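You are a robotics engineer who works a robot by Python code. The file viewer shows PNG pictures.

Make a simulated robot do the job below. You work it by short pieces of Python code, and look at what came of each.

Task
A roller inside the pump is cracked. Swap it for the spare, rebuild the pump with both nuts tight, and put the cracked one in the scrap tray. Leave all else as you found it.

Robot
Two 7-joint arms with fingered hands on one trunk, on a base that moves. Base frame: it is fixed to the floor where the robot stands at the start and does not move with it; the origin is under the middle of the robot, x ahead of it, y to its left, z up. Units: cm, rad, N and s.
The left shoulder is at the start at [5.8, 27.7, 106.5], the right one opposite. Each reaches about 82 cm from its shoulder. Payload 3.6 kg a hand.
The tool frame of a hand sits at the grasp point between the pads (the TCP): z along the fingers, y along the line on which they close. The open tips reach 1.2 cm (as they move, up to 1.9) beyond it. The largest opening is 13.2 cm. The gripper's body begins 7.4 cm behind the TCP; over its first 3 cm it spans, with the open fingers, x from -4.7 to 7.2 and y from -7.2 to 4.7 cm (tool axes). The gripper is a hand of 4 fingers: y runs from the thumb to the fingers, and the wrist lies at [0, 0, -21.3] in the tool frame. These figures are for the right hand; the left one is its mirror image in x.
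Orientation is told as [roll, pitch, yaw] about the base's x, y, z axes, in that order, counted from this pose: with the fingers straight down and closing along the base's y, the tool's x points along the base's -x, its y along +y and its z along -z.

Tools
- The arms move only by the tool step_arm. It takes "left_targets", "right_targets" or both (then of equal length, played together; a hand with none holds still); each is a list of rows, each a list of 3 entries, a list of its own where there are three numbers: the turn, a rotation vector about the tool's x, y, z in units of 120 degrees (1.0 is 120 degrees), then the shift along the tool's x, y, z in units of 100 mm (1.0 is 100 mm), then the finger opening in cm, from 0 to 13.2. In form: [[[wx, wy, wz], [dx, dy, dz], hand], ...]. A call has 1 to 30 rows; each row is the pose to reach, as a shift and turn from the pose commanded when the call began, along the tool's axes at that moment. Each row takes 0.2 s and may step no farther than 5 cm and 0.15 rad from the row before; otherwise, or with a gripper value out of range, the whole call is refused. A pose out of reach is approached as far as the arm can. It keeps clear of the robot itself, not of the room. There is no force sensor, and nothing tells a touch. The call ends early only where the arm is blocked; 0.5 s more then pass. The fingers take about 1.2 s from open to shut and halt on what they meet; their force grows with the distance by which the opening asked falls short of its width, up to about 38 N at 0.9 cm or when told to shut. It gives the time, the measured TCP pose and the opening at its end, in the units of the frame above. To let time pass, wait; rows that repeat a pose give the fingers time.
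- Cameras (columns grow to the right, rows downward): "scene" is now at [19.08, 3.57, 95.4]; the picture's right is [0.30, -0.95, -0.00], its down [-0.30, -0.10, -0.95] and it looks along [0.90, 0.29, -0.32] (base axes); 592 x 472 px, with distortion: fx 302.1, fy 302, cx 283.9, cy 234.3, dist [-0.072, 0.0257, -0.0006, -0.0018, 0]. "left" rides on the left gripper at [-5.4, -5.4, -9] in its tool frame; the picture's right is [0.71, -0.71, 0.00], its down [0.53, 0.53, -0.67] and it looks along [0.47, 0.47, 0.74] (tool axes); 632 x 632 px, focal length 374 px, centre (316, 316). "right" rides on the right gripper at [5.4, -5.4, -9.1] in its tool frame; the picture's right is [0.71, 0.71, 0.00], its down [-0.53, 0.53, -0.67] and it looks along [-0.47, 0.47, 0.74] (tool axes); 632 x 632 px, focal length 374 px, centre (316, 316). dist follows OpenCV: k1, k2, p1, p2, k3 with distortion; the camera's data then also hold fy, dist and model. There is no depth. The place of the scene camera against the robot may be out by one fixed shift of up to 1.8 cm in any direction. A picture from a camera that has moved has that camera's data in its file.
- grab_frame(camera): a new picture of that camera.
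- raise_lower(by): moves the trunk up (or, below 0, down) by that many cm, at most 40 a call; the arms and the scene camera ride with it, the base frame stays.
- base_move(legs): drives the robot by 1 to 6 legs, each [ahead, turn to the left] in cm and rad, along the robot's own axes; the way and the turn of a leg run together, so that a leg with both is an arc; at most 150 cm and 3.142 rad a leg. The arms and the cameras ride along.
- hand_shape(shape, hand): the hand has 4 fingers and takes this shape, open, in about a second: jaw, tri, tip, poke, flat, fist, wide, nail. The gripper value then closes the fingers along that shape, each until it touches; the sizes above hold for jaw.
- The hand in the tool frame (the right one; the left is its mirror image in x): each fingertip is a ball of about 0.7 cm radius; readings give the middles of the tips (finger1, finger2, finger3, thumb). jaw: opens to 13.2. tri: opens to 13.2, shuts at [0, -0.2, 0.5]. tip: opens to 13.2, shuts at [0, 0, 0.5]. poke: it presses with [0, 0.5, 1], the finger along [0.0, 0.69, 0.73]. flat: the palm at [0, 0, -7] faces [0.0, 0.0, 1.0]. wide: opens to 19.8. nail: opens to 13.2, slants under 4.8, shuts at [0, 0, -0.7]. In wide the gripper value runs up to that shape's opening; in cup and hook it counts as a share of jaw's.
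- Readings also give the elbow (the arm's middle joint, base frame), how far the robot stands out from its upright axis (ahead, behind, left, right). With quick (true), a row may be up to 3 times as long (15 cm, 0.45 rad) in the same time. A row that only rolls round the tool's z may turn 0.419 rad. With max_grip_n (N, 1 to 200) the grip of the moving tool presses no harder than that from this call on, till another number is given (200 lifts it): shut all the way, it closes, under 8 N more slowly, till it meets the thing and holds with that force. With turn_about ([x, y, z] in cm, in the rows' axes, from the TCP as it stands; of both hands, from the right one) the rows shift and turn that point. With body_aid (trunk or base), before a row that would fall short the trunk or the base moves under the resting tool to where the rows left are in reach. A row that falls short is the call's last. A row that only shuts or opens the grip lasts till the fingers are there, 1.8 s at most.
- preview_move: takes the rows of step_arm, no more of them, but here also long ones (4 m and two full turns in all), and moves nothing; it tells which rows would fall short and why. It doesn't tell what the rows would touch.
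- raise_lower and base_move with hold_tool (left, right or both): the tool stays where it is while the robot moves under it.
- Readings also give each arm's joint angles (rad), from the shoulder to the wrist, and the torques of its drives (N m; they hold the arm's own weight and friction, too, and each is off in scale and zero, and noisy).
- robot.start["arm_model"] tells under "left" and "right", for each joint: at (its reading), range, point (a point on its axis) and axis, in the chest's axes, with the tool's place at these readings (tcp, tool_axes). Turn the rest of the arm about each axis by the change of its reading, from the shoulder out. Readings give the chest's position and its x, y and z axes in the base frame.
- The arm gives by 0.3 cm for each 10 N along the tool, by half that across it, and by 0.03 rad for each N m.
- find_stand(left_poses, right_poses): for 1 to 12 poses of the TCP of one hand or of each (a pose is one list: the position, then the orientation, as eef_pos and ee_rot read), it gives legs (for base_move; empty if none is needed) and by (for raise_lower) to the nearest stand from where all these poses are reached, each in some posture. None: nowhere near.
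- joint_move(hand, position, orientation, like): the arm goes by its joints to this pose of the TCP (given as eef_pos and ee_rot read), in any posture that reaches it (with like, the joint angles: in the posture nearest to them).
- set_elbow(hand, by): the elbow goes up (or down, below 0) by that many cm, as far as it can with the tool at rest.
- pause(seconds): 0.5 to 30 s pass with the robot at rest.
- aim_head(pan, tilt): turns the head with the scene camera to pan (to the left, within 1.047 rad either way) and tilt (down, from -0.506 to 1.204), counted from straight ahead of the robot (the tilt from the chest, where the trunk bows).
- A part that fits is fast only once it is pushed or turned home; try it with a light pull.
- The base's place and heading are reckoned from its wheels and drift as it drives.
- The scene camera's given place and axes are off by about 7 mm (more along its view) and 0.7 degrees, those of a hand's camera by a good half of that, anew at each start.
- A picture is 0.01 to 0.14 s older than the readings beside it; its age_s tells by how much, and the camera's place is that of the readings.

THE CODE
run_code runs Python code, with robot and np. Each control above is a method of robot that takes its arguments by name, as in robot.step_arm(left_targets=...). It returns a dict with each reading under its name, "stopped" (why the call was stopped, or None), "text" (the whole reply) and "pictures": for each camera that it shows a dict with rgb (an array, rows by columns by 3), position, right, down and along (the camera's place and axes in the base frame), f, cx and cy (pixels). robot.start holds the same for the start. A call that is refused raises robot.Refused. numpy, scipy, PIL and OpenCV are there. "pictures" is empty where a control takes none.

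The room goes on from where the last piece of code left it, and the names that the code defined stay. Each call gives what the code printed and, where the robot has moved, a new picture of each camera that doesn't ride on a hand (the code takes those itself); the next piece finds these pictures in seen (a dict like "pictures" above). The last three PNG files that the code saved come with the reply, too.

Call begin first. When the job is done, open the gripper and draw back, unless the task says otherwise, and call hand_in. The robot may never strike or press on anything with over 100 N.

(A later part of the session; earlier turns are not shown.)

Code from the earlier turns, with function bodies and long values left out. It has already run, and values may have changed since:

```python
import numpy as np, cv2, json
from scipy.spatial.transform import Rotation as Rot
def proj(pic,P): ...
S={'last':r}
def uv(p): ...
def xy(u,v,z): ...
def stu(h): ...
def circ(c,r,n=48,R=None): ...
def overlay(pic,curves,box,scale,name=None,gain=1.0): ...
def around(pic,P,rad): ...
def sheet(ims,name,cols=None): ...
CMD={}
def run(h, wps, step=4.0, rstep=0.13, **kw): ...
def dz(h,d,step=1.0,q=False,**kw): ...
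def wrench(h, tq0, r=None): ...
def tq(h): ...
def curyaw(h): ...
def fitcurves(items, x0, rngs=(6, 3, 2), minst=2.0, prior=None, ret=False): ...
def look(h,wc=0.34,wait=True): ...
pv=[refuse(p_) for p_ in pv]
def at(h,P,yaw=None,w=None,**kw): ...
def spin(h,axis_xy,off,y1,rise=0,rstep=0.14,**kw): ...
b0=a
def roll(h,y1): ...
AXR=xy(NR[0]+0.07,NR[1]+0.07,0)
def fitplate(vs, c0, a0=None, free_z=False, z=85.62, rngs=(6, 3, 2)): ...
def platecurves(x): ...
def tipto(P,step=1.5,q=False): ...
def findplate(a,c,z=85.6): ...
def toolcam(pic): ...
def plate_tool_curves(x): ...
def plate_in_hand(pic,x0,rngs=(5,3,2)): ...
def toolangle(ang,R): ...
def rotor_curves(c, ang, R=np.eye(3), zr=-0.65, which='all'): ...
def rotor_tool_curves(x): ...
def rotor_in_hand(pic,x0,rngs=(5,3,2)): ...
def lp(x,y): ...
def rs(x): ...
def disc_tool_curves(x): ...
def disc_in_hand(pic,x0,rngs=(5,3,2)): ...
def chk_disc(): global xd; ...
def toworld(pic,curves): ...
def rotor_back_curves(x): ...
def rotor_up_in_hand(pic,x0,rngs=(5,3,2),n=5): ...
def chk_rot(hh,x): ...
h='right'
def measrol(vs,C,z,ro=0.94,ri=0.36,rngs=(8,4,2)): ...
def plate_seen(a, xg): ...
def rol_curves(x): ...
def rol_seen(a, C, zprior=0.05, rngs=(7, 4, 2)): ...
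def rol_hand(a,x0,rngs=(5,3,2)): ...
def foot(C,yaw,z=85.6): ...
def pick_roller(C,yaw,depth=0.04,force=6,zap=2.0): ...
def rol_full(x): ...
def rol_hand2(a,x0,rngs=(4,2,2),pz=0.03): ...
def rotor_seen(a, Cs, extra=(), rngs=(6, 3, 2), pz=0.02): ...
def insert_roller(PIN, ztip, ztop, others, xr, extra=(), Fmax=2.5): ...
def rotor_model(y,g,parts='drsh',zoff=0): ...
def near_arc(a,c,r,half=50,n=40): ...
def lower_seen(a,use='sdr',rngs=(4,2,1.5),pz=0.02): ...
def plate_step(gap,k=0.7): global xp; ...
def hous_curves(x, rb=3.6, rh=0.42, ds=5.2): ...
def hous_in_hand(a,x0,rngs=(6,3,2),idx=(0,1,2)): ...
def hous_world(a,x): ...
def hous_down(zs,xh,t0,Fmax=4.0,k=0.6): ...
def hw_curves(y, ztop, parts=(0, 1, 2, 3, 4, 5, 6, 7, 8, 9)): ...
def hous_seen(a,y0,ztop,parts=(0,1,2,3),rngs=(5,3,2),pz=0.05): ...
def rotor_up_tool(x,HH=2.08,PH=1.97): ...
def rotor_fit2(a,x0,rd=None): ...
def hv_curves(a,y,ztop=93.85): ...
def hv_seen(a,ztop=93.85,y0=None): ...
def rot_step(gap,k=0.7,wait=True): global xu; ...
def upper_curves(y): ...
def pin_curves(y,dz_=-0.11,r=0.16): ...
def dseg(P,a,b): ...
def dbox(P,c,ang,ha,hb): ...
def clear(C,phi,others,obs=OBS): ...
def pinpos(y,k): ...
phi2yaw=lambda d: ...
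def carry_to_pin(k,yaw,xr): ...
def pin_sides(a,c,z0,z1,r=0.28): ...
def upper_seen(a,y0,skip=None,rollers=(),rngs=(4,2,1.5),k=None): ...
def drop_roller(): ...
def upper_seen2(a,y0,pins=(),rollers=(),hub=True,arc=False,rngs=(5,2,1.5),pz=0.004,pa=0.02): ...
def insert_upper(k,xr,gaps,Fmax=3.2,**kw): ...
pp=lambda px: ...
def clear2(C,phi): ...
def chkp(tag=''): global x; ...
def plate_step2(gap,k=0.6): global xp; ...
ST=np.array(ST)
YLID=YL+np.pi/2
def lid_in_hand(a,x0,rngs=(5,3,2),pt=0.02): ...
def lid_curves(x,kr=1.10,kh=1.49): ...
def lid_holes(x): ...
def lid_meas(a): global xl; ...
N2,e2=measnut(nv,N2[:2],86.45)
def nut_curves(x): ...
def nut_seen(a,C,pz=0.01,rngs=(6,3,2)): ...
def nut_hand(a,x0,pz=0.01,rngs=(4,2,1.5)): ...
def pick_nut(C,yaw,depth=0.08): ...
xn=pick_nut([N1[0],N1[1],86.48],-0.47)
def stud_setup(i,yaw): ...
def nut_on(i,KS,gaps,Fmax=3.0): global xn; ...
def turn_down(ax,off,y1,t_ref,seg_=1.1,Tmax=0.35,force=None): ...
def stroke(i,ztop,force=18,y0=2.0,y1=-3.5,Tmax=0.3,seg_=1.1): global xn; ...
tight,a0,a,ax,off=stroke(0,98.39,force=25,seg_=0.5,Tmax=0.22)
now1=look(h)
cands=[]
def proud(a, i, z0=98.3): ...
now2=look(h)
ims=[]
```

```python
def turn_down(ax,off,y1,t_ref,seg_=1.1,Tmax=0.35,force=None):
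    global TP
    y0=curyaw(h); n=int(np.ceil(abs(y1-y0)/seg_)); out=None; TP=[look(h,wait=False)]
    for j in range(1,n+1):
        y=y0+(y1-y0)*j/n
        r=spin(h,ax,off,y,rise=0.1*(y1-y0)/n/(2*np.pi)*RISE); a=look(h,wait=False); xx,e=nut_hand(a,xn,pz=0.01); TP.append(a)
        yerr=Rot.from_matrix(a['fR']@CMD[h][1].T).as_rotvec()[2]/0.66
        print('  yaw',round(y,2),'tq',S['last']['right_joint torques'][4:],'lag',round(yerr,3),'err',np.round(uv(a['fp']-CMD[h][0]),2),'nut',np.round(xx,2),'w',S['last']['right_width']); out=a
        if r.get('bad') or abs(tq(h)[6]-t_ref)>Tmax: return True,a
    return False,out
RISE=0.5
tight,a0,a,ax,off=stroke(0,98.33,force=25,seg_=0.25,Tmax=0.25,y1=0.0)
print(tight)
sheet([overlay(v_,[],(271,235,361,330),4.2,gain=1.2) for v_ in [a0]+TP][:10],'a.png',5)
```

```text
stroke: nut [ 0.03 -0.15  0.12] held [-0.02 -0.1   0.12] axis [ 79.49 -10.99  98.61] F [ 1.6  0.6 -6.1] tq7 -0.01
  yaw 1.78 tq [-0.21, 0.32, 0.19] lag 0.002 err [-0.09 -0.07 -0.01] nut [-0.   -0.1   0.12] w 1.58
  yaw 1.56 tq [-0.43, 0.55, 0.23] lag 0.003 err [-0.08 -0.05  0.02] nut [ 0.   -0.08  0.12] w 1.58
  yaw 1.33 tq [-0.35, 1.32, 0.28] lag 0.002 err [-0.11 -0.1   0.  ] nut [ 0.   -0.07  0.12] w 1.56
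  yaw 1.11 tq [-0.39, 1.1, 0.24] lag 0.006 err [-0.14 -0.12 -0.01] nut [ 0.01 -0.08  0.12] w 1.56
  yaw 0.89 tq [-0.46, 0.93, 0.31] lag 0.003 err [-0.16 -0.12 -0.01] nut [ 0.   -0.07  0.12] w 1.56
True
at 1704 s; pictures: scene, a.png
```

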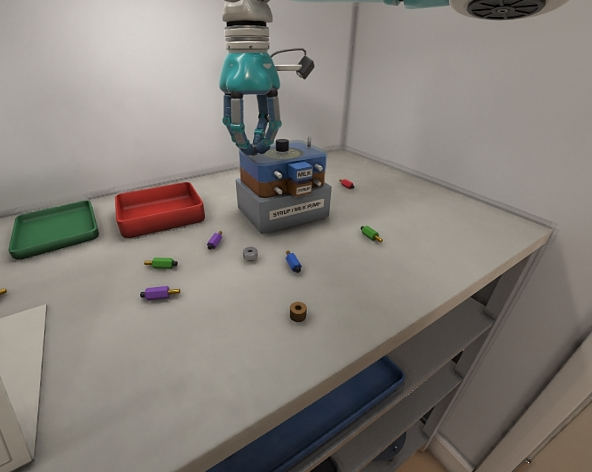

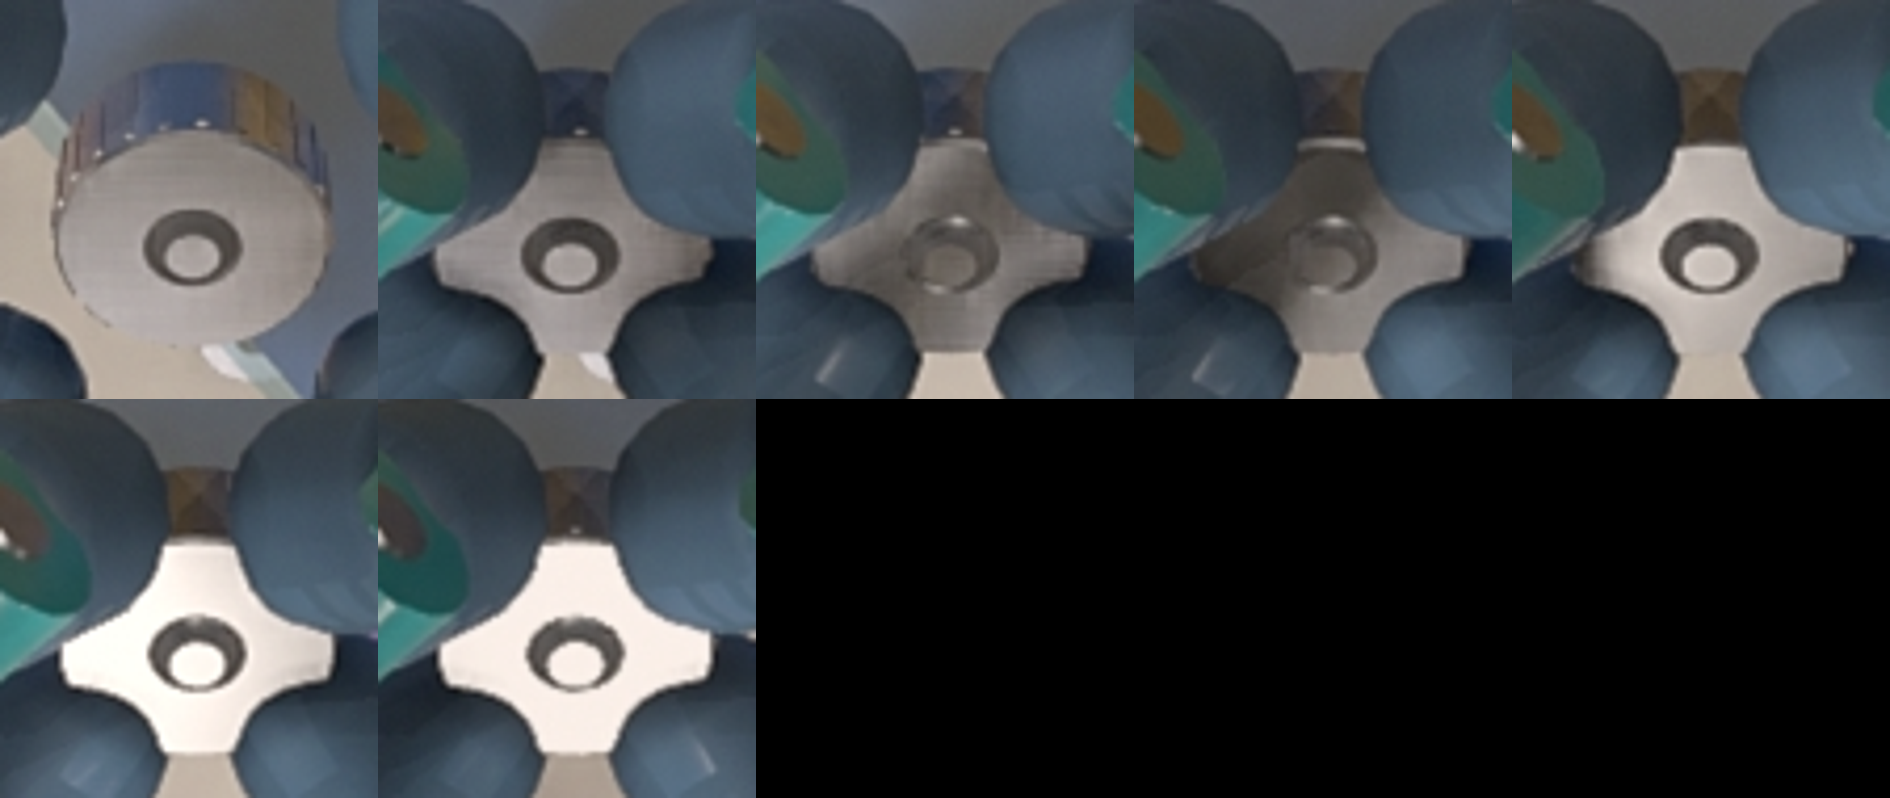

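```python
ax=ax+xy(-0.12,-0.06,0); RISE=0.2
tight,a=turn_down(ax,off,-0.6,0.04,seg_=0.2,Tmax=0.55)
sheet([overlay(v_,[],(271,235,361,330),4.2,gain=1.2) for v_ in TP][:10],'a.png',5)
```

```text
yaw 0.7 tq [-0.23, 0.39, 0.29] lag 0.01 err [-0.09 -0.08 -0.02] nut [ 0.   -0.08  0.12] w 1.56
  yaw 0.52 tq [-0.37, 0.73, 0.35] lag 0.009 err [-0.1  -0.1  -0.03] nut [ 0.   -0.08  0.12] w 1.56
  yaw 0.33 tq [-0.51, 0.52, 0.38] lag 0.005 err [-0.13 -0.07  0.04] nut [-0.   -0.09  0.12] w 1.56
  yaw 0.14 tq [-0.34, 0.58, 0.39] lag 0.008 err [-0.08 -0.06  0.03] nut [ 0.04 -0.06  0.12] w 1.55
  yaw -0.04 tq [-0.35, 0.67, 0.46] lag 0.014 err [-0.08 -0.05 -0.  ] nut [ 0.01 -0.1   0.12] w 1.55
  yaw -0.23 tq [-0.42, 0.62, 0.48] lag 0.011 err [-0.1  -0.02 -0.02] nut [ 0.03 -0.11  0.12] w 1.55
  yaw -0.41 tq [-0.43, 0.69, 0.51] lag 0.015 err [-0.09 -0.01 -0.03] nut [ 0.03 -0.13  0.12] w 1.56
  yaw -0.6 tq [-0.58, 0.36, 0.54] lag 0.018 err [-0.12 -0.01 -0.03] nut [ 0.03 -0.13  0.12] w 1.56
at 1711 s; pictures: scene, a.png
```

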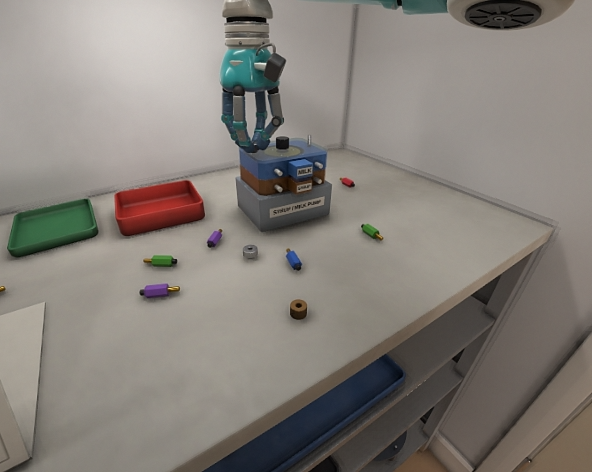

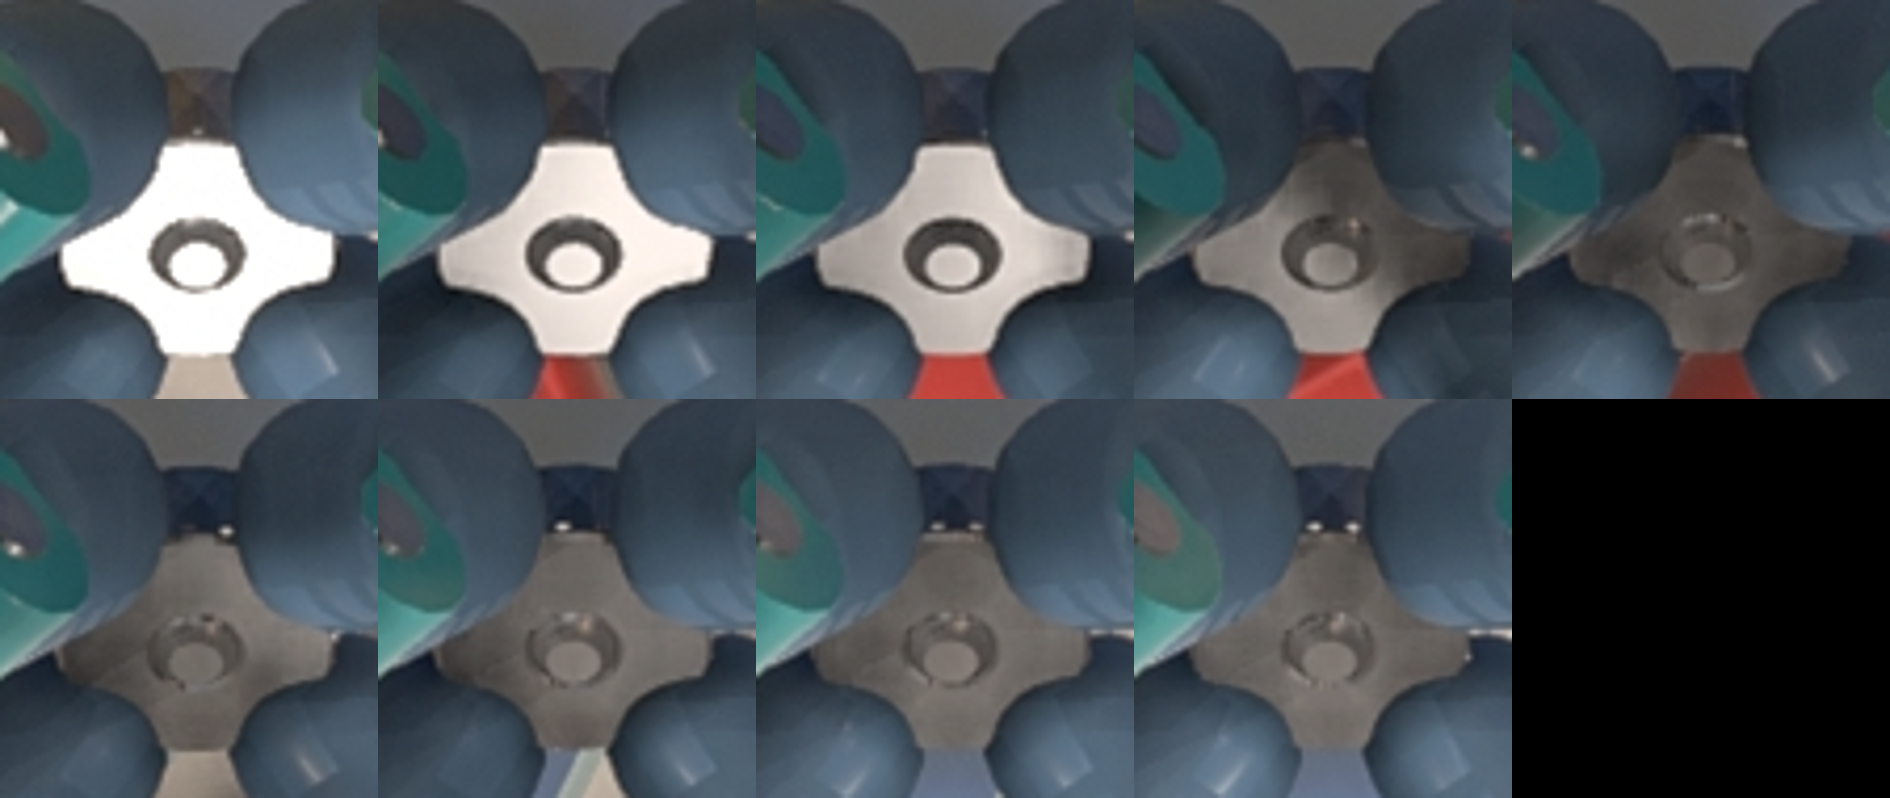

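```python
ax=ax+xy(-0.05,0.0,0)
tight,a=turn_down(ax,off,-2.2,0.04,seg_=0.2,Tmax=0.75)
sheet([overlay(v_,[],(271,235,361,330),4.2,gain=1.2) for v_ in TP][:10],'a.png',5)
```

```text
yaw -0.78 tq [-0.61, 0.56, 0.63] lag 0.019 err [-0.07  0.01 -0.02] nut [ 0.02 -0.12  0.12] w 1.56
  yaw -0.96 tq [-0.62, 0.27, 0.64] lag 0.017 err [-0.05 -0.02  0.02] nut [-0.01 -0.13  0.12] w 1.58
  yaw -1.13 tq [-0.72, -1.41, 0.16] lag 0.004 err [0.18 0.26 0.21] nut [-0.04 -0.11  0.12] w 1.56
  yaw -1.31 tq [-0.15, -0.8, 0.3] lag 0.013 err [0.23 0.12 0.35] nut [ 0.03 -0.12  0.12] w 1.53
  yaw -1.49 tq [0.05, -1.01, 0.54] lag 0.019 err [0.15 0.09 0.4 ] nut [ 0.01 -0.18  0.12] w 1.5
  yaw -1.67 tq [0.05, -1.14, 0.8] lag 0.023 err [0.19 0.02 0.44] nut [ 0.01 -0.2   0.12] w 1.51
at 1716 s; pictures: scene, a.png
```

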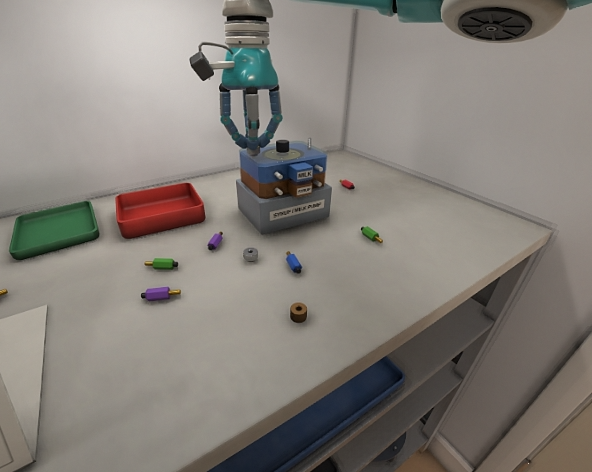

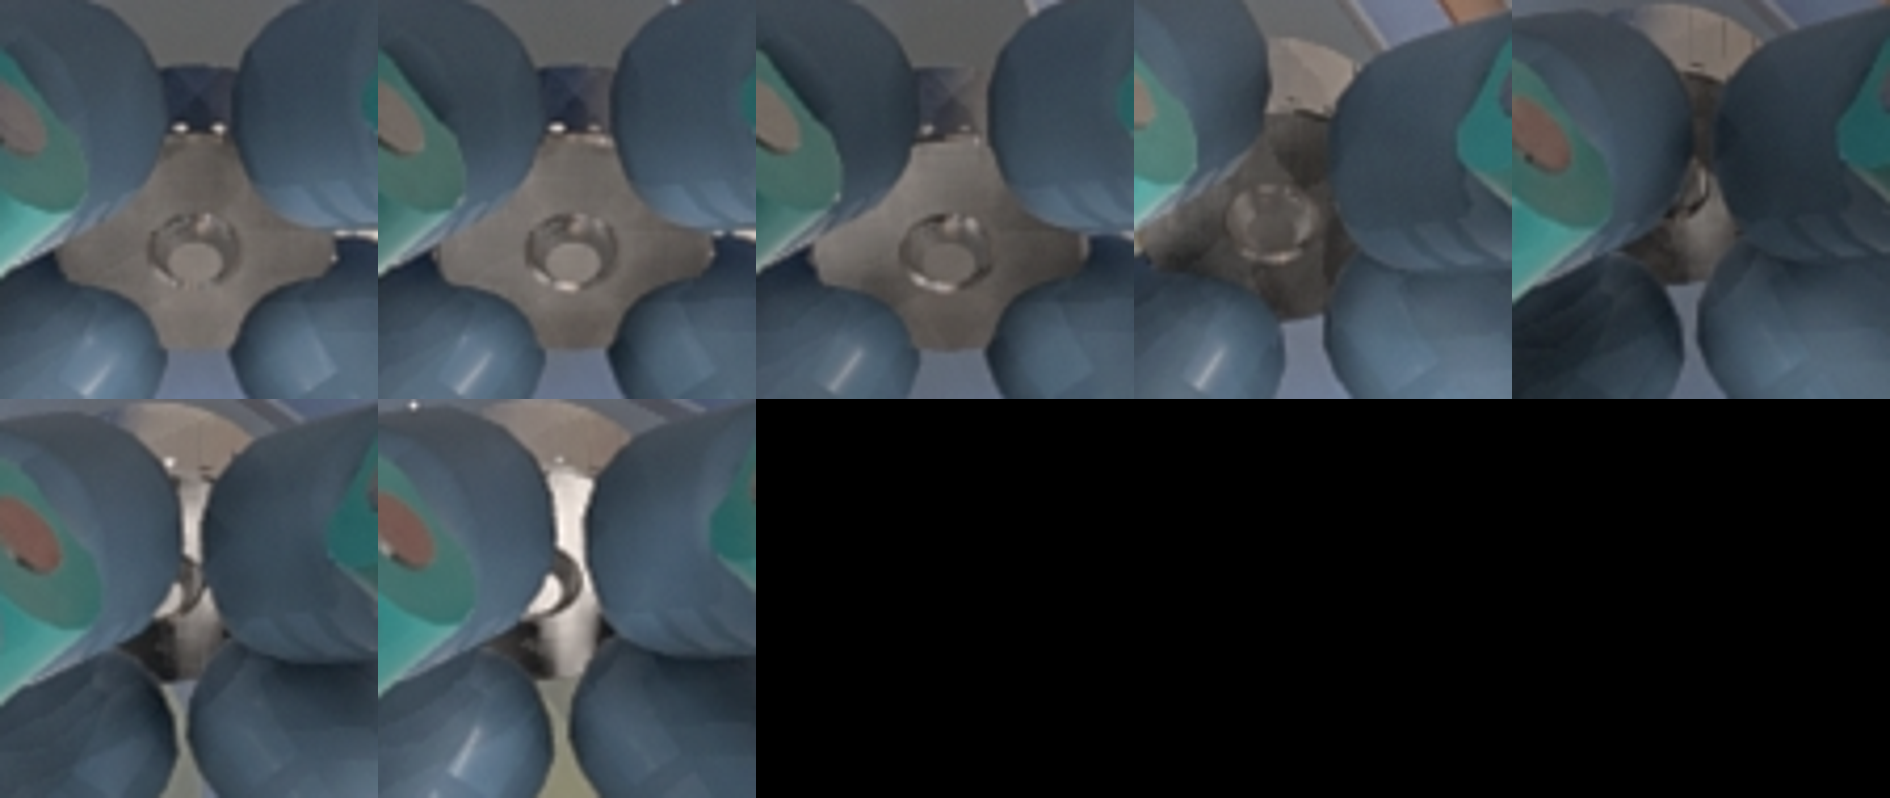

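```python
dz(h,0.4,q=True)
run(h,[(None,None,w) for w in (2.0,2.6,3.0,3.3,3.3,3.3)]); n1=look(h); dz(h,1.6,q=True); n2=look(h); dz(h,102.5-CMD[h][0][2],step=2,q=True)
ims=[]
for v_ in (n1,n2):
    x,bst,im=proud(v_,0); print(x,np.round(bst,2)); ims.append(im)
sheet(ims,'b.png')
at(h,[N2[0]-0.5,N2[1]+0.5,102.5],-0.47,q=True,step=3)
xn=pick_nut([N2[0],N2[1],86.48],-0.47)
```

```text
[ 79.38  -10.932] [ 0.12  0.23 23.  ]
[ 79.295 -11.041] [ 0.13  0.19 24.  ]
width 3.44 tips [[2.29, 0.04, 0.51], [0.01, 2.41, 0.45], [-2.25, 0.04, 0.53], [-0.01, -2.33, 0.47]]
seen [-0.06  -0.089  1.965] 0.56
seen [-0.04  -0.078  0.735] 0.36
seen [ 0.008 -0.136  0.112] 0.32 [ 0.1 -0.   0.1]
held [-0.057 -0.064  0.11 ] 0.4 2.22 [[1.54, -0.08, 0.42], [0.04, 1.51, 0.37], [-1.57, 0.05, 0.39], [0.02, -1.58, 0.4]]
up [-0.061 -0.08   0.109] 0.33 2.22
at 1734 s; pictures: scene, b.png, a.png
```

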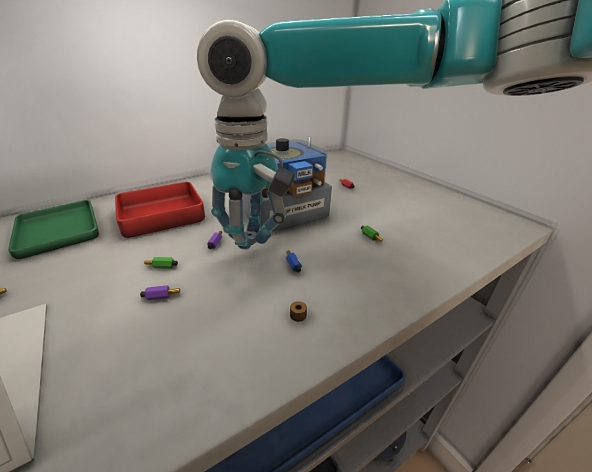

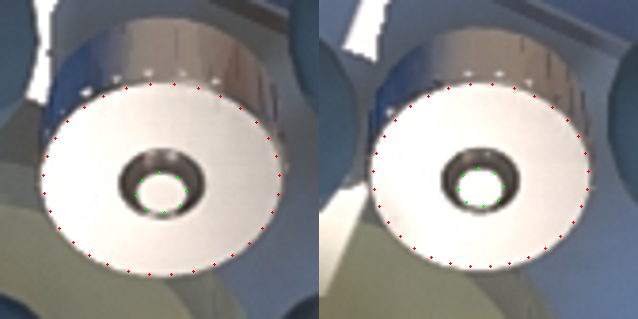

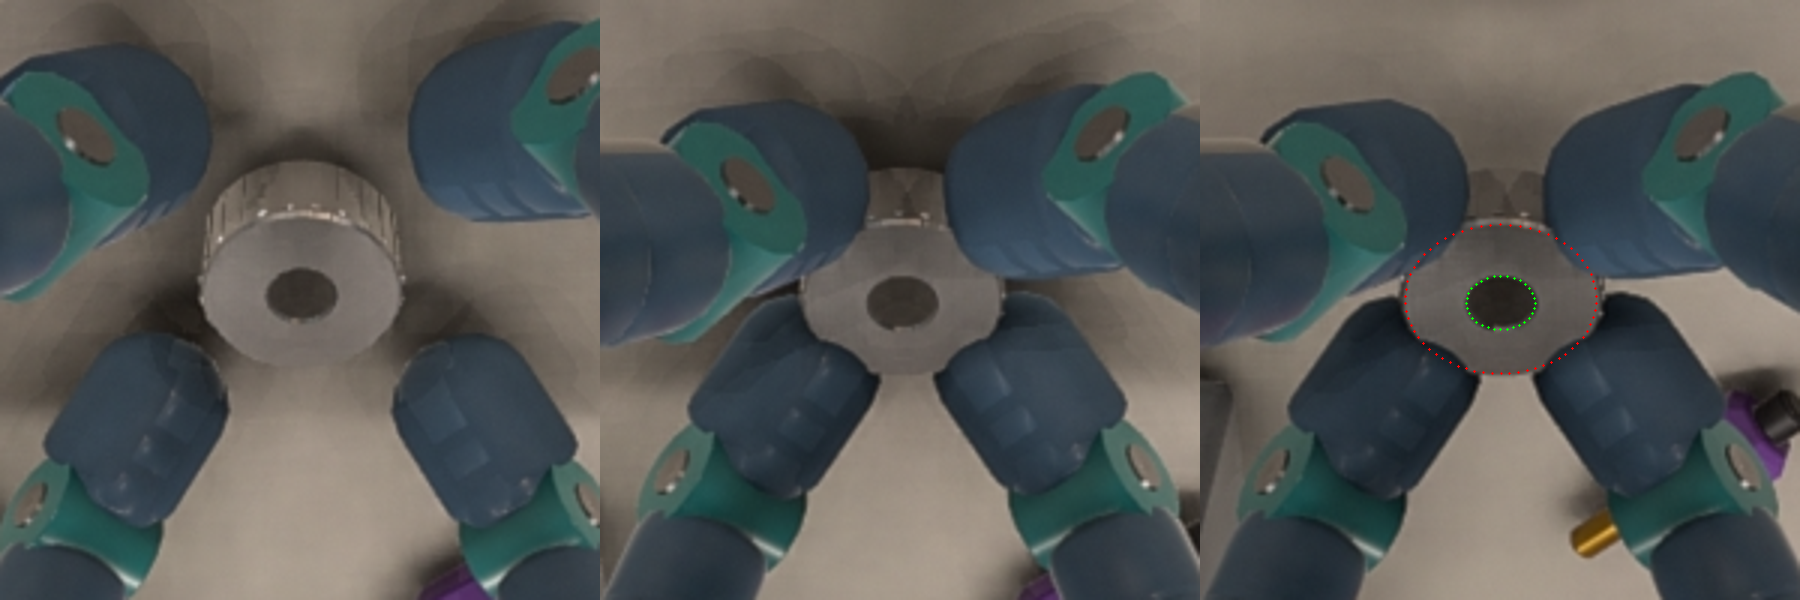

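```python
KS=stud_setup(1,YLID-np.pi); print(KS)
KS[:2]=(KS[:2]+np.array([78.86,-16.14]))/2
```

```text
stud shift [-0.054  0.065] 0.31872414429835166 20
knob [ 78.779 -16.114   1.091] 0.10865264036337959
[ 78.833 -16.179   1.091]
at 1740 s; pictures: scene, a.png
```

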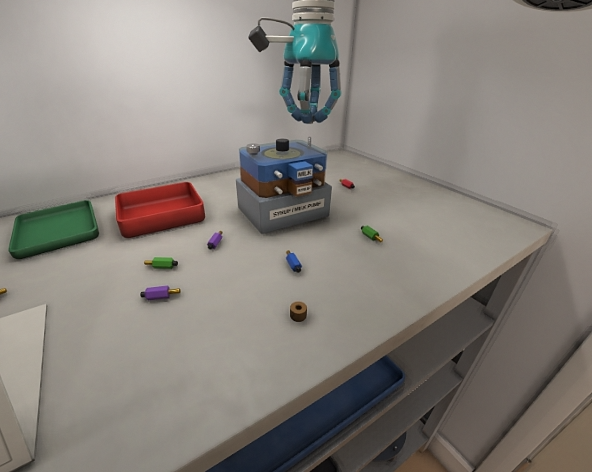

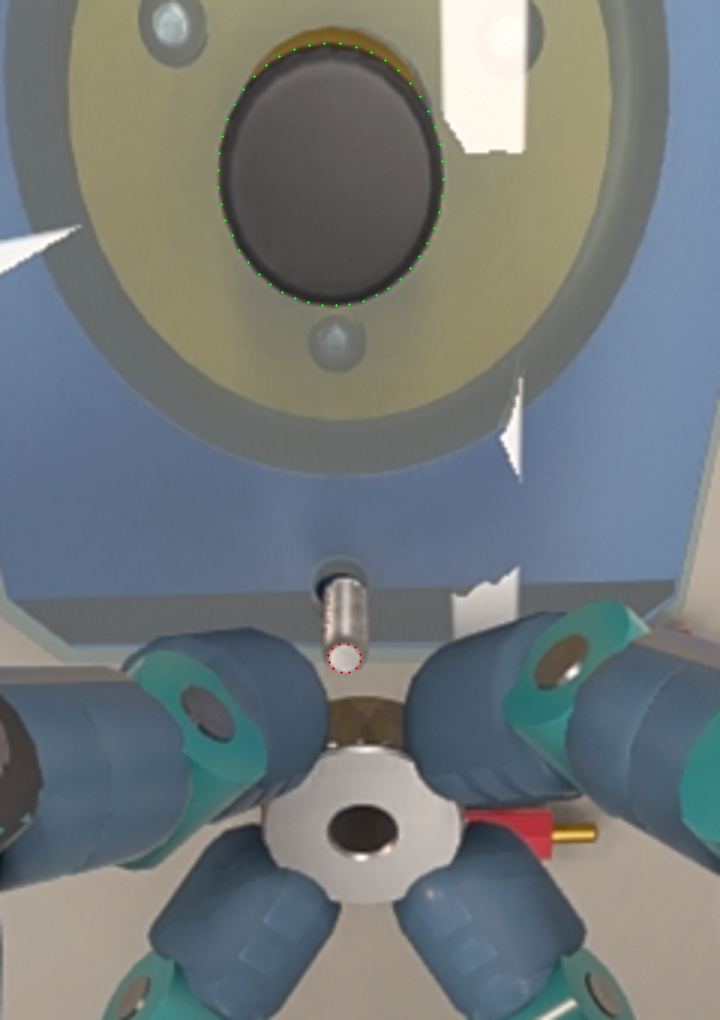

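```python
t0=nut_on(1,KS,(0.9,0.35,0.15,0.0,-0.2,-0.45,-0.75,-1.0,-1.15,-1.3,-1.42,None))
```

```text
gap 2.07 off [-0.18 -0.15] nut [-0.04 -0.07  0.11] top z 101.98 F [ 0.  -0.2 -0.7] w 2.21 0.54 0.11
gap 0.9 off [0.02 0.03] nut [-0.04 -0.07  0.1 ] top z 100.81 F [ 0.1 -0.1 -0.5] w 2.21 0.55 0.15
gap 0.39 off [0.03 0.01] nut [-0.02 -0.05  0.1 ] top z 100.31 F [ 0.1 -0.2 -0.2] w 2.23 0.45 0.14
gap 0.13 off [-0.02  0.04] nut [-0.02 -0.06  0.1 ] top z 100.04 F [ 0.1 -0.1 -0.1] w 2.23 0.42 0.31
gap 0.03 off [-0.   -0.05] nut [-0.02 -0.06  0.1 ] top z 99.94 F [ 0.1 -0.3 -0.4] w 2.23 0.41 0.42
gap -0.26 off [-0.01 -0.02] nut [-0.02 -0.06  0.09] top z 99.66 F [-0.2 -0.1 -0. ] w 2.23 0.44 0.12
gap -0.38 off [-0.05 -0.01] nut [ 0.03 -0.06  0.09] top z 99.53 F [ 0.1 -0.1 -0.4] w 2.14 0.44 0.12
gap -0.79 off [-0.07  0.03] nut [ 0.02 -0.08  0.09] top z 99.12 F [ 0.  -1.2 -0.5] w 2.0 0.28 0.25
gap -0.99 off [-0.02  0.06] nut [ 0.03 -0.09  0.09] top z 98.92 F [0.  0.2 0.2] w 1.99 0.29 0.31
gap -1.14 off [-0.06  0.07] nut [ 0.06 -0.12  0.09] top z 98.77 F [ 0.2 -0.9  0.4] w 1.89 0.39 0.13
gap -1.27 off [-0.03  0.02] nut [ 0.05 -0.13  0.09] top z 98.64 F [-1.9  0.6  0.1] w 1.9 0.42 0.28
gap -1.33 off [-0.   -0.01] nut [ 0.03 -0.1   0.09] top z 98.58 F [-0.1 -1.6  2.2] w 1.84 0.52 0.13
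at 1749 s; pictures: scene, a.png
```

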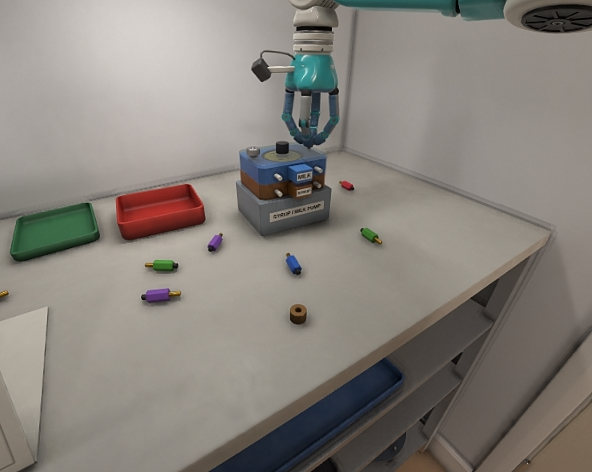

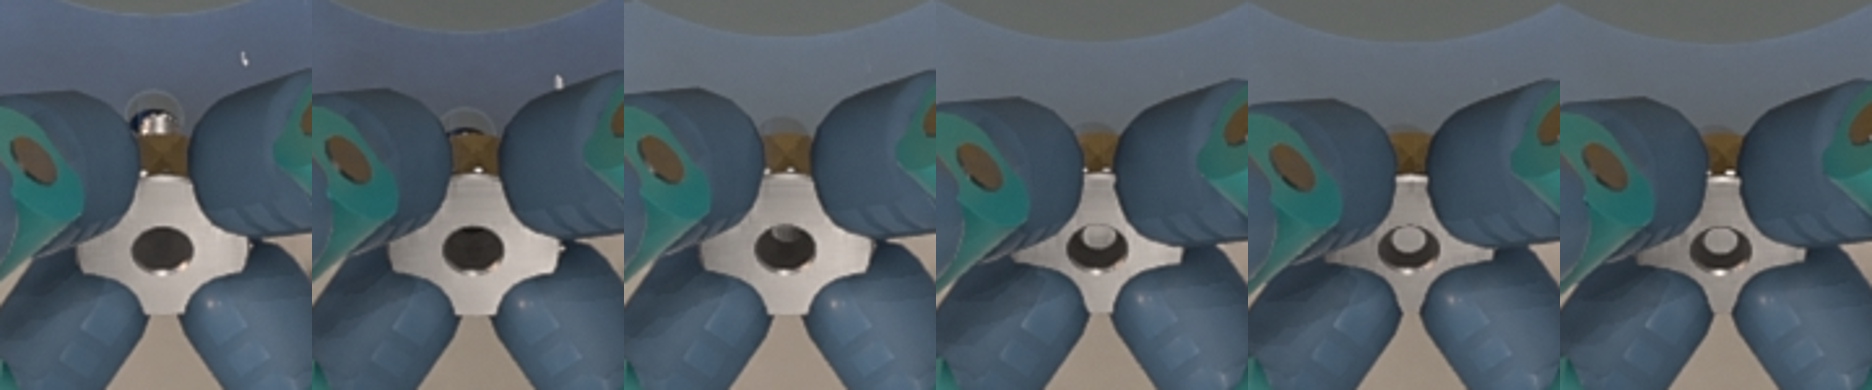

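```python
RISE=1.0
dz(h,-0.05,q=True)
off=np.r_[xn[:2],0]; ax=CMD[h][0]+CMD[h][1]@off+xy(0,-0.02,0); print(uv(ax),uv(AXR))
tight,a=turn_down(ax,off,-3.5,0.04,seg_=0.7)
tight,a0,a,ax,off=stroke(1,98.6,force=14)
t1=tq(h); a=look(h,wc=0,wait=False)
for k in range(2):
    dz(h,0.15,q=True); b=look(h,wc=0,wait=False); print(np.round(wrench(h,t1),1),round(b['fp'][2]-a['fp'][2],2),nut_hand(b,xn)[0])
dz(h,-0.28,q=True)
sheet([overlay(v_,[],(256,230,376,350),4) for v_ in (a0,a,b)],'a.png')
```

```text
[ 78.462 -21.294  98.423] [ 78.615 -21.21    0.   ]
  yaw -2.81 tq [0.21, -0.15, 0.02] lag 0.003 err [ 0.04 -0.02  0.21] nut [ 0.04 -0.11  0.09] w 1.83
  yaw -3.5 tq [0.07, 0.02, 0.06] lag 0.003 err [-0.01 -0.04  0.17] nut [ 0.03 -0.11  0.09] w 1.83
stroke: nut [ 0.02 -0.11  0.17] held [-0.02 -0.05  0.17] axis [ 78.48 -21.3   98.83] F [ 0.3 -0.  -1.8] tq7 0.0
  yaw 0.9 tq [0.21, 0.09, 0.02] lag 0.001 err [ 0.01 -0.04  0.05] nut [ 0.01 -0.06  0.17] w 1.46
  yaw -0.2 tq [0.17, 0.32, -0.03] lag -0.002 err [-0.03 -0.05  0.12] nut [ 0.01 -0.07  0.17] w 1.46
  yaw -1.3 tq [-0.31, 0.15, -0.02] lag -0.002 err [-0.03 -0.06  0.09] nut [ 0.02 -0.09  0.17] w 1.45
  yaw -2.4 tq [-0.23, -0.05, -0.03] lag -0.001 err [0.07 0.02 0.05] nut [ 0.02 -0.11  0.17] w 1.39
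  yaw -3.5 tq [-0.34, -0.39, -0.06] lag 0.001 err [0.02 0.02 0.04] nut [ 0.   -0.09  0.17] w 1.48
[-0.5 -0.3 -0.9] 0.01 [ 0.008 -0.114  0.17 ]
[ 1.4 -0.5 -5. ] 0.06 [ 0.071 -0.121  0.17 ]
at 1777 s; pictures: scene, a.png
```

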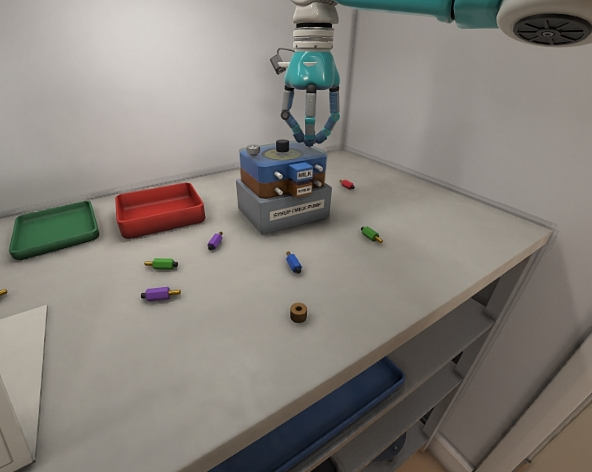

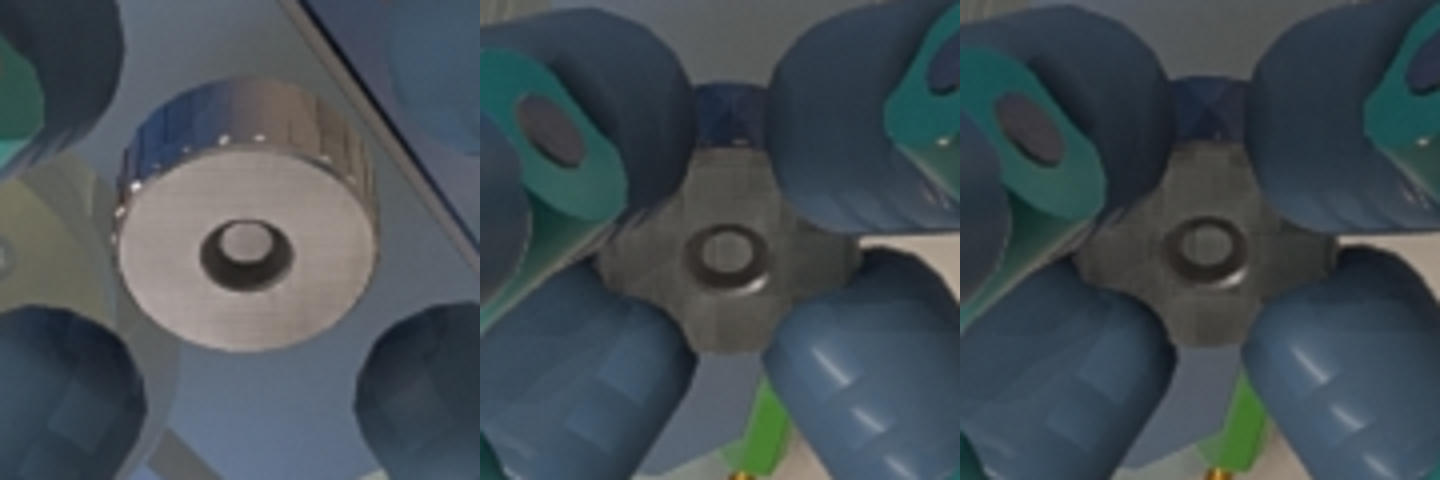

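```python
def stroke(i,ztop,force=18,y0=2.0,y1=-3.5,Tmax=0.3,seg_=1.1,depth=0.02):
    global xn
    run(h,[(None,None,w) for w in (2.2,2.6,3.0,3.3,3.3)]); dz(h,1.9,q=True)
    at(h,[ST[i][0],ST[i][1],ztop+2.0],None,q=True); roll(h,y0)
    C=[ST[i][0],ST[i][1],ztop]
    a=look(h); x,e=nut_seen(a,C)
    run(h,[(CMD[h][0]+CMD[h][1]@np.array([x[0]*0.7,(x[1]+0.08)*0.7,x[2]-depth]),None,None)],step=0.7)
    for it in range(3):
        a=look(h); x,e=nut_seen(a,C)
        if np.hypot(x[0],x[1]+0.08)<0.07 and abs(x[2]-depth)<0.08 or it==2: break
        run(h,[(CMD[h][0]+CMD[h][1]@(np.array([x[0],x[1]+0.08,x[2]-depth])*0.65),None,None)])
    t0=tq(h); a0=a
    run(h,[(None,None,0)]*3,max_grip_n=force)
    b=look(h,wait=False); xn,e=nut_hand(b,x); off=np.r_[xn[:2],0]; F=wrench(h,t0)
    ax=CMD[h][0]+CMD[h][1]@off; ax[:2]=(ax[:2]+AXS[i][:2])/2
    print('stroke: nut',np.round(x,2),'held',np.round(xn,2),'axis',np.round(uv(ax),2),'F',np.round(F,1),'tq7',t0[6])
    tight,a=turn_down(ax,off,y1,0.04,seg_=seg_,Tmax=Tmax); return tight,a0,a,ax,off
AXS=[xy(79.33,-10.99,0),xy(78.48,-21.32,0)]
ims=[]
for zt in (98.53,98.44):
    tight,a0,a,ax,off=stroke(1,zt,force=18,Tmax=0.22); ims+=[a0,a]
    if tight: break
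sheet([overlay(v_,[],(256,230,376,350),4) for v_ in ims],'a.png')
```

```text
stroke: nut [-0.03 -0.1   0.02] held [-0.06 -0.03  0.02] axis [ 78.53 -21.33  98.63] F [-0.2 -0.5 -3.5] tq7 0.02
  yaw 0.9 tq [0.04, 0.23, 0.07] lag -0.005 err [-0.05 -0.13  0.03] nut [-0.06 -0.03  0.02] w 1.47
  yaw -0.2 tq [-0.19, 0.61, 0.06] lag -0.003 err [-0.07 -0.05  0.04] nut [-0.03 -0.04  0.02] w 1.47
  yaw -1.3 tq [-0.63, 0.28, 0.0] lag -0.003 err [-0.05  0.06  0.06] nut [-0.05 -0.04  0.02] w 1.47
  yaw -2.4 tq [-0.6, 0.44, 0.06] lag -0.004 err [-0.03  0.    0.03] nut [-0.05 -0.09  0.02] w 1.44
  yaw -3.5 tq [-0.4, -0.49, 0.02] lag 0.001 err [-0.02 -0.03  0.  ] nut [-0.06 -0.09  0.02] w 1.44
stroke: nut [ 0.   -0.05  0.  ] held [-0.05 -0.04  0.  ] axis [ 78.5  -21.27  98.53] F [-0.7 -0.5 -1.1] tq7 -0.05
  yaw 0.9 tq [0.17, 0.31, -0.01] lag -0.005 err [ 0.   -0.09 -0.  ] nut [-0.02 -0.05 -0.  ] w 1.62
  yaw -0.2 tq [-0.2, 0.33, -0.01] lag -0.004 err [ 0.01 -0.1  -0.02] nut [ 0.   -0.04  0.  ] w 1.62
  yaw -1.3 tq [-0.08, 0.48, 0.03] lag -0.002 err [-0.01 -0.05 -0.  ] nut [-0.03 -0.05  0.  ] w 1.71
  yaw -2.4 tq [0.01, 0.36, -0.03] lag -0.005 err [-0.05 -0.04  0.03] nut [-0.02 -0.07  0.  ] w 1.7
  yaw -3.5 tq [-0.2, -0.27, -0.06] lag -0.002 err [ 0.02 -0.08 -0.01] nut [-0.03 -0.07  0.  ] w 1.67
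at 1823 s; pictures: scene, a.png
```

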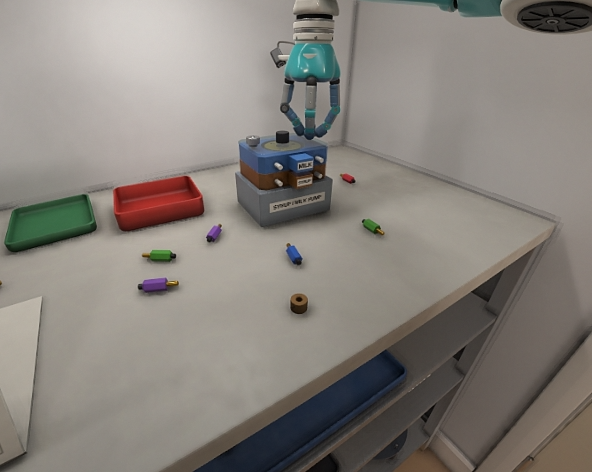

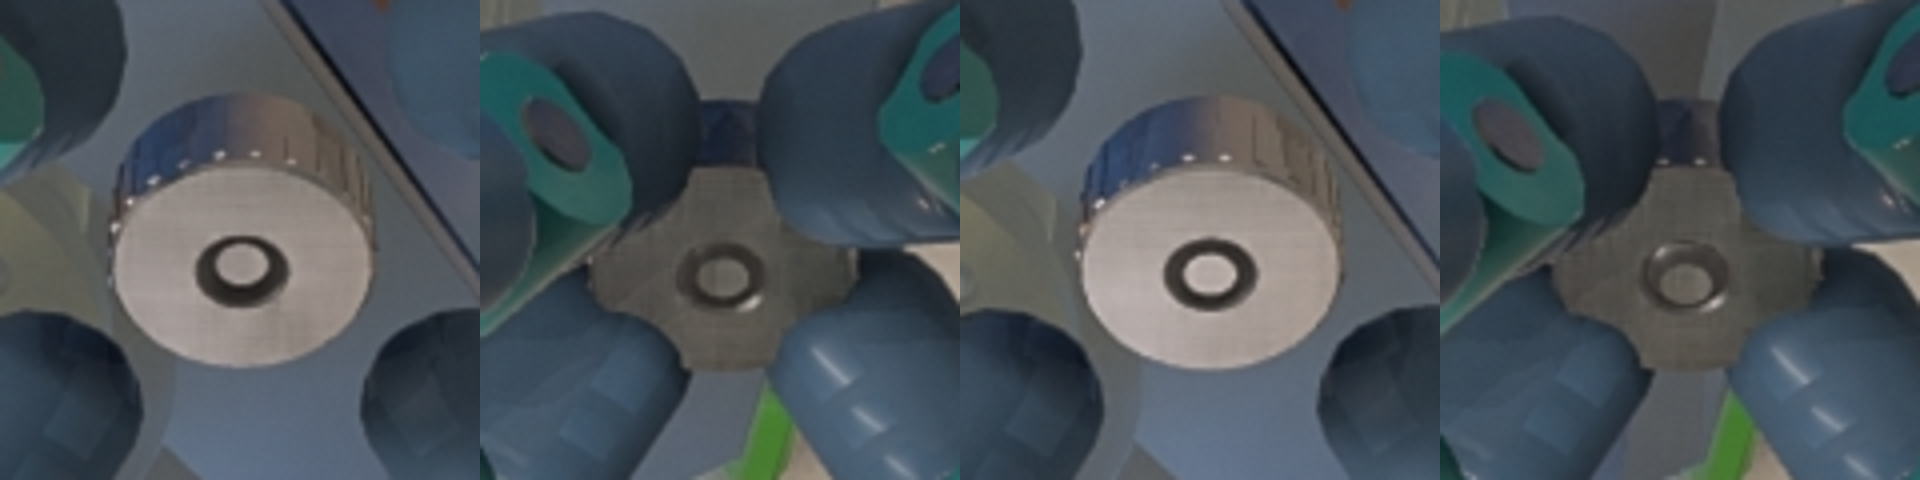

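```python
print(S['last']['chest position'],S['last']['stands out'],uv(S['last']['right_elbow']),uv(S['last']['left_eef_pos']))
RISE=0.9
tight,a0,a,ax,off=stroke(1,98.36,force=25,seg_=0.35,Tmax=0.56)
print(tight,S['last']['chest position'])
sheet([overlay(v_,[],(271,235,361,330),4.2,gain=1.2) for v_ in [a0]+TP[-4:]],'a.png',5)
```

```text
[14.93, 22.2, 120.91] [68.6, 26.0, 45.8, 52.1] [ 50.717 -28.784 117.42 ] [ 51.893  28.057 123.13 ]
stroke: nut [-0.   -0.09  0.11] held [-0.04  0.01  0.11] axis [ 78.5  -21.29  98.46] F [-1.4  0.3 -0.5] tq7 0.0
  yaw 1.66 tq [0.13, 0.26, -0.04] lag 0.001 err [-0.01 -0.06  0.03] nut [-0.02 -0.02  0.11] w 1.68
  yaw 1.31 tq [-0.16, 0.46, -0.03] lag -0.001 err [ 0.02  0.02 -0.01] nut [ 0.   -0.02  0.11] w 1.67
  yaw 0.97 tq [-0.17, 0.56, 0.06] lag -0.007 err [ 0.05 -0.06 -0.01] nut [ 0.02 -0.02  0.1 ] w 1.66
  yaw 0.63 tq [0.04, 0.26, -0.02] lag -0.006 err [ 0.03 -0.04  0.  ] nut [ 0.02 -0.05  0.1 ] w 1.65
  yaw 0.28 tq [0.2, 0.3, 0.01] lag 0.001 err [-0.01 -0.04  0.01] nut [ 0.01 -0.06  0.11] w 1.64
  yaw -0.06 tq [0.18, 0.23, 0.09] lag -0.002 err [ 0.07 -0.01 -0.05] nut [ 0.01 -0.05  0.11] w 1.66
  yaw -0.41 tq [0.21, 0.23, 0.05] lag -0.0 err [ 0.   -0.04  0.02] nut [ 0.01 -0.05  0.11] w 1.66
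  yaw -0.75 tq [0.2, 0.2, 0.13] lag 0.002 err [ 0.01 -0.08  0.  ] nut [-0.01 -0.05  0.11] w 1.66
  yaw -1.09 tq [0.24, 0.28, 0.12] lag -0.001 err [ 0.03 -0.08  0.01] nut [-0.01 -0.03  0.11] w 1.66
  yaw -1.44 tq [0.55, 0.66, 0.29] lag 0.005 err [ 0.03 -0.09  0.07] nut [-0.02 -0.04  0.11] w 1.66
  yaw -1.78 tq [0.34, 0.32, 0.23] lag 0.01 err [ 0.06 -0.07  0.09] nut [-0.   -0.05  0.11] w 1.66
  yaw -2.12 tq [0.29, 0.64, 0.28] lag 0.01 err [ 0.03 -0.05  0.06] nut [-0.   -0.05  0.11] w 1.66
  yaw -2.47 tq [0.21, 0.38, 0.35] lag 0.013 err [-0.02 -0.06  0.08] nut [-0.01 -0.04  0.11] w 1.66
  yaw -2.81 tq [0.37, 0.75, 0.52] lag 0.01 err [ 0.01 -0.02  0.07] nut [ 0.   -0.03  0.11] w 1.66
  yaw -3.16 tq [-0.13, 0.74, 0.57] lag 0.015 err [-0.03 -0.03  0.07] nut [ 0.   -0.04  0.11] w 1.66
  yaw -3.5 tq [0.19, 0.44, 0.61] lag 0.014 err [-0.05 -0.03  0.07] nut [-0.01 -0.04  0.11] w 1.66
True [15.0, 22.06, 120.91]
at 1853 s; pictures: scene, a.png
```

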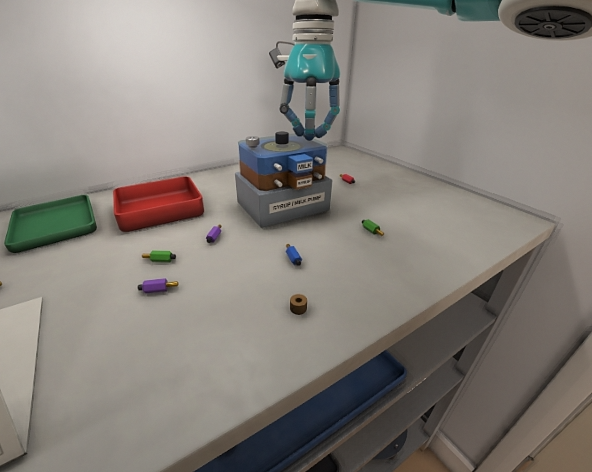

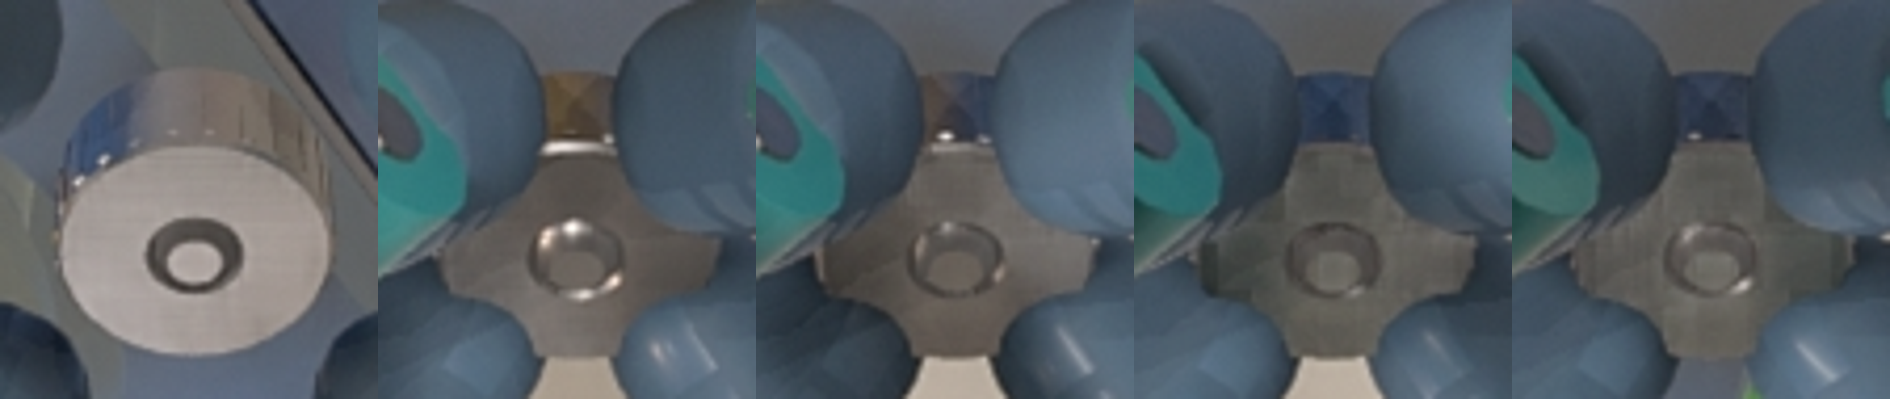

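```python
RISE=0.0
tight,a0,a,ax,off=stroke(1,98.32,force=32,y0=0.5,y1=-0.7,seg_=0.1,Tmax=0.72,depth=-0.03)
print(tight)
sheet([overlay(v_,[],(271,235,361,330),4.2,gain=1.2) for v_ in [a0]+TP[-4:]],'a.png',5)
```

```text
stroke: nut [-0.   -0.08 -0.01] held [-0.06 -0.03 -0.01] axis [ 78.5  -21.33  98.33] F [-0.7 -0.2 -0.6] tq7 0.01
  yaw 0.4 tq [-0.04, 0.63, 0.33] lag 0.008 err [-0.13 -0.09  0.08] nut [-0.15  0.   -0.01] w 1.5
  yaw 0.3 tq [0.18, 1.2, 0.23] lag 0.005 err [-0.17 -0.23  0.06] nut [-0.02 -0.05 -0.01] w 1.4
  yaw 0.2 tq [0.06, 1.57, 0.31] lag 0.004 err [-0.26 -0.15  0.07] nut [-0.12 -0.02 -0.01] w 1.41
  yaw 0.1 tq [-0.61, 1.46, 0.32] lag 0.009 err [-0.23 -0.05  0.09] nut [-0.13  0.08 -0.01] w 1.43
  yaw -0.0 tq [-0.77, 1.0, 0.37] lag 0.01 err [-0.2   0.01  0.1 ] nut [-0.17  0.05 -0.01] w 1.4
  yaw -0.1 tq [-0.46, 0.51, 0.29] lag 0.01 err [-0.12 -0.05  0.11] nut [-0.1  -0.05 -0.01] w 1.41
  yaw -0.2 tq [-0.13, 0.47, 0.47] lag 0.009 err [-0.1  -0.08  0.1 ] nut [-0.05 -0.06 -0.01] w 1.41
  yaw -0.3 tq [-0.13, 0.51, 0.56] lag 0.018 err [-0.04 -0.08  0.1 ] nut [ 0.01 -0.07 -0.01] w 1.44
  yaw -0.4 tq [0.23, 0.19, 0.66] lag 0.017 err [-0.05 -0.1   0.05] nut [ 0.   -0.07 -0.01] w 1.43
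  yaw -0.5 tq [0.24, 0.17, 0.8] lag 0.019 err [-0.06 -0.03  0.1 ] nut [-0.02 -0.09 -0.01] w 1.43
True
at 1871 s; pictures: scene, a.png
```

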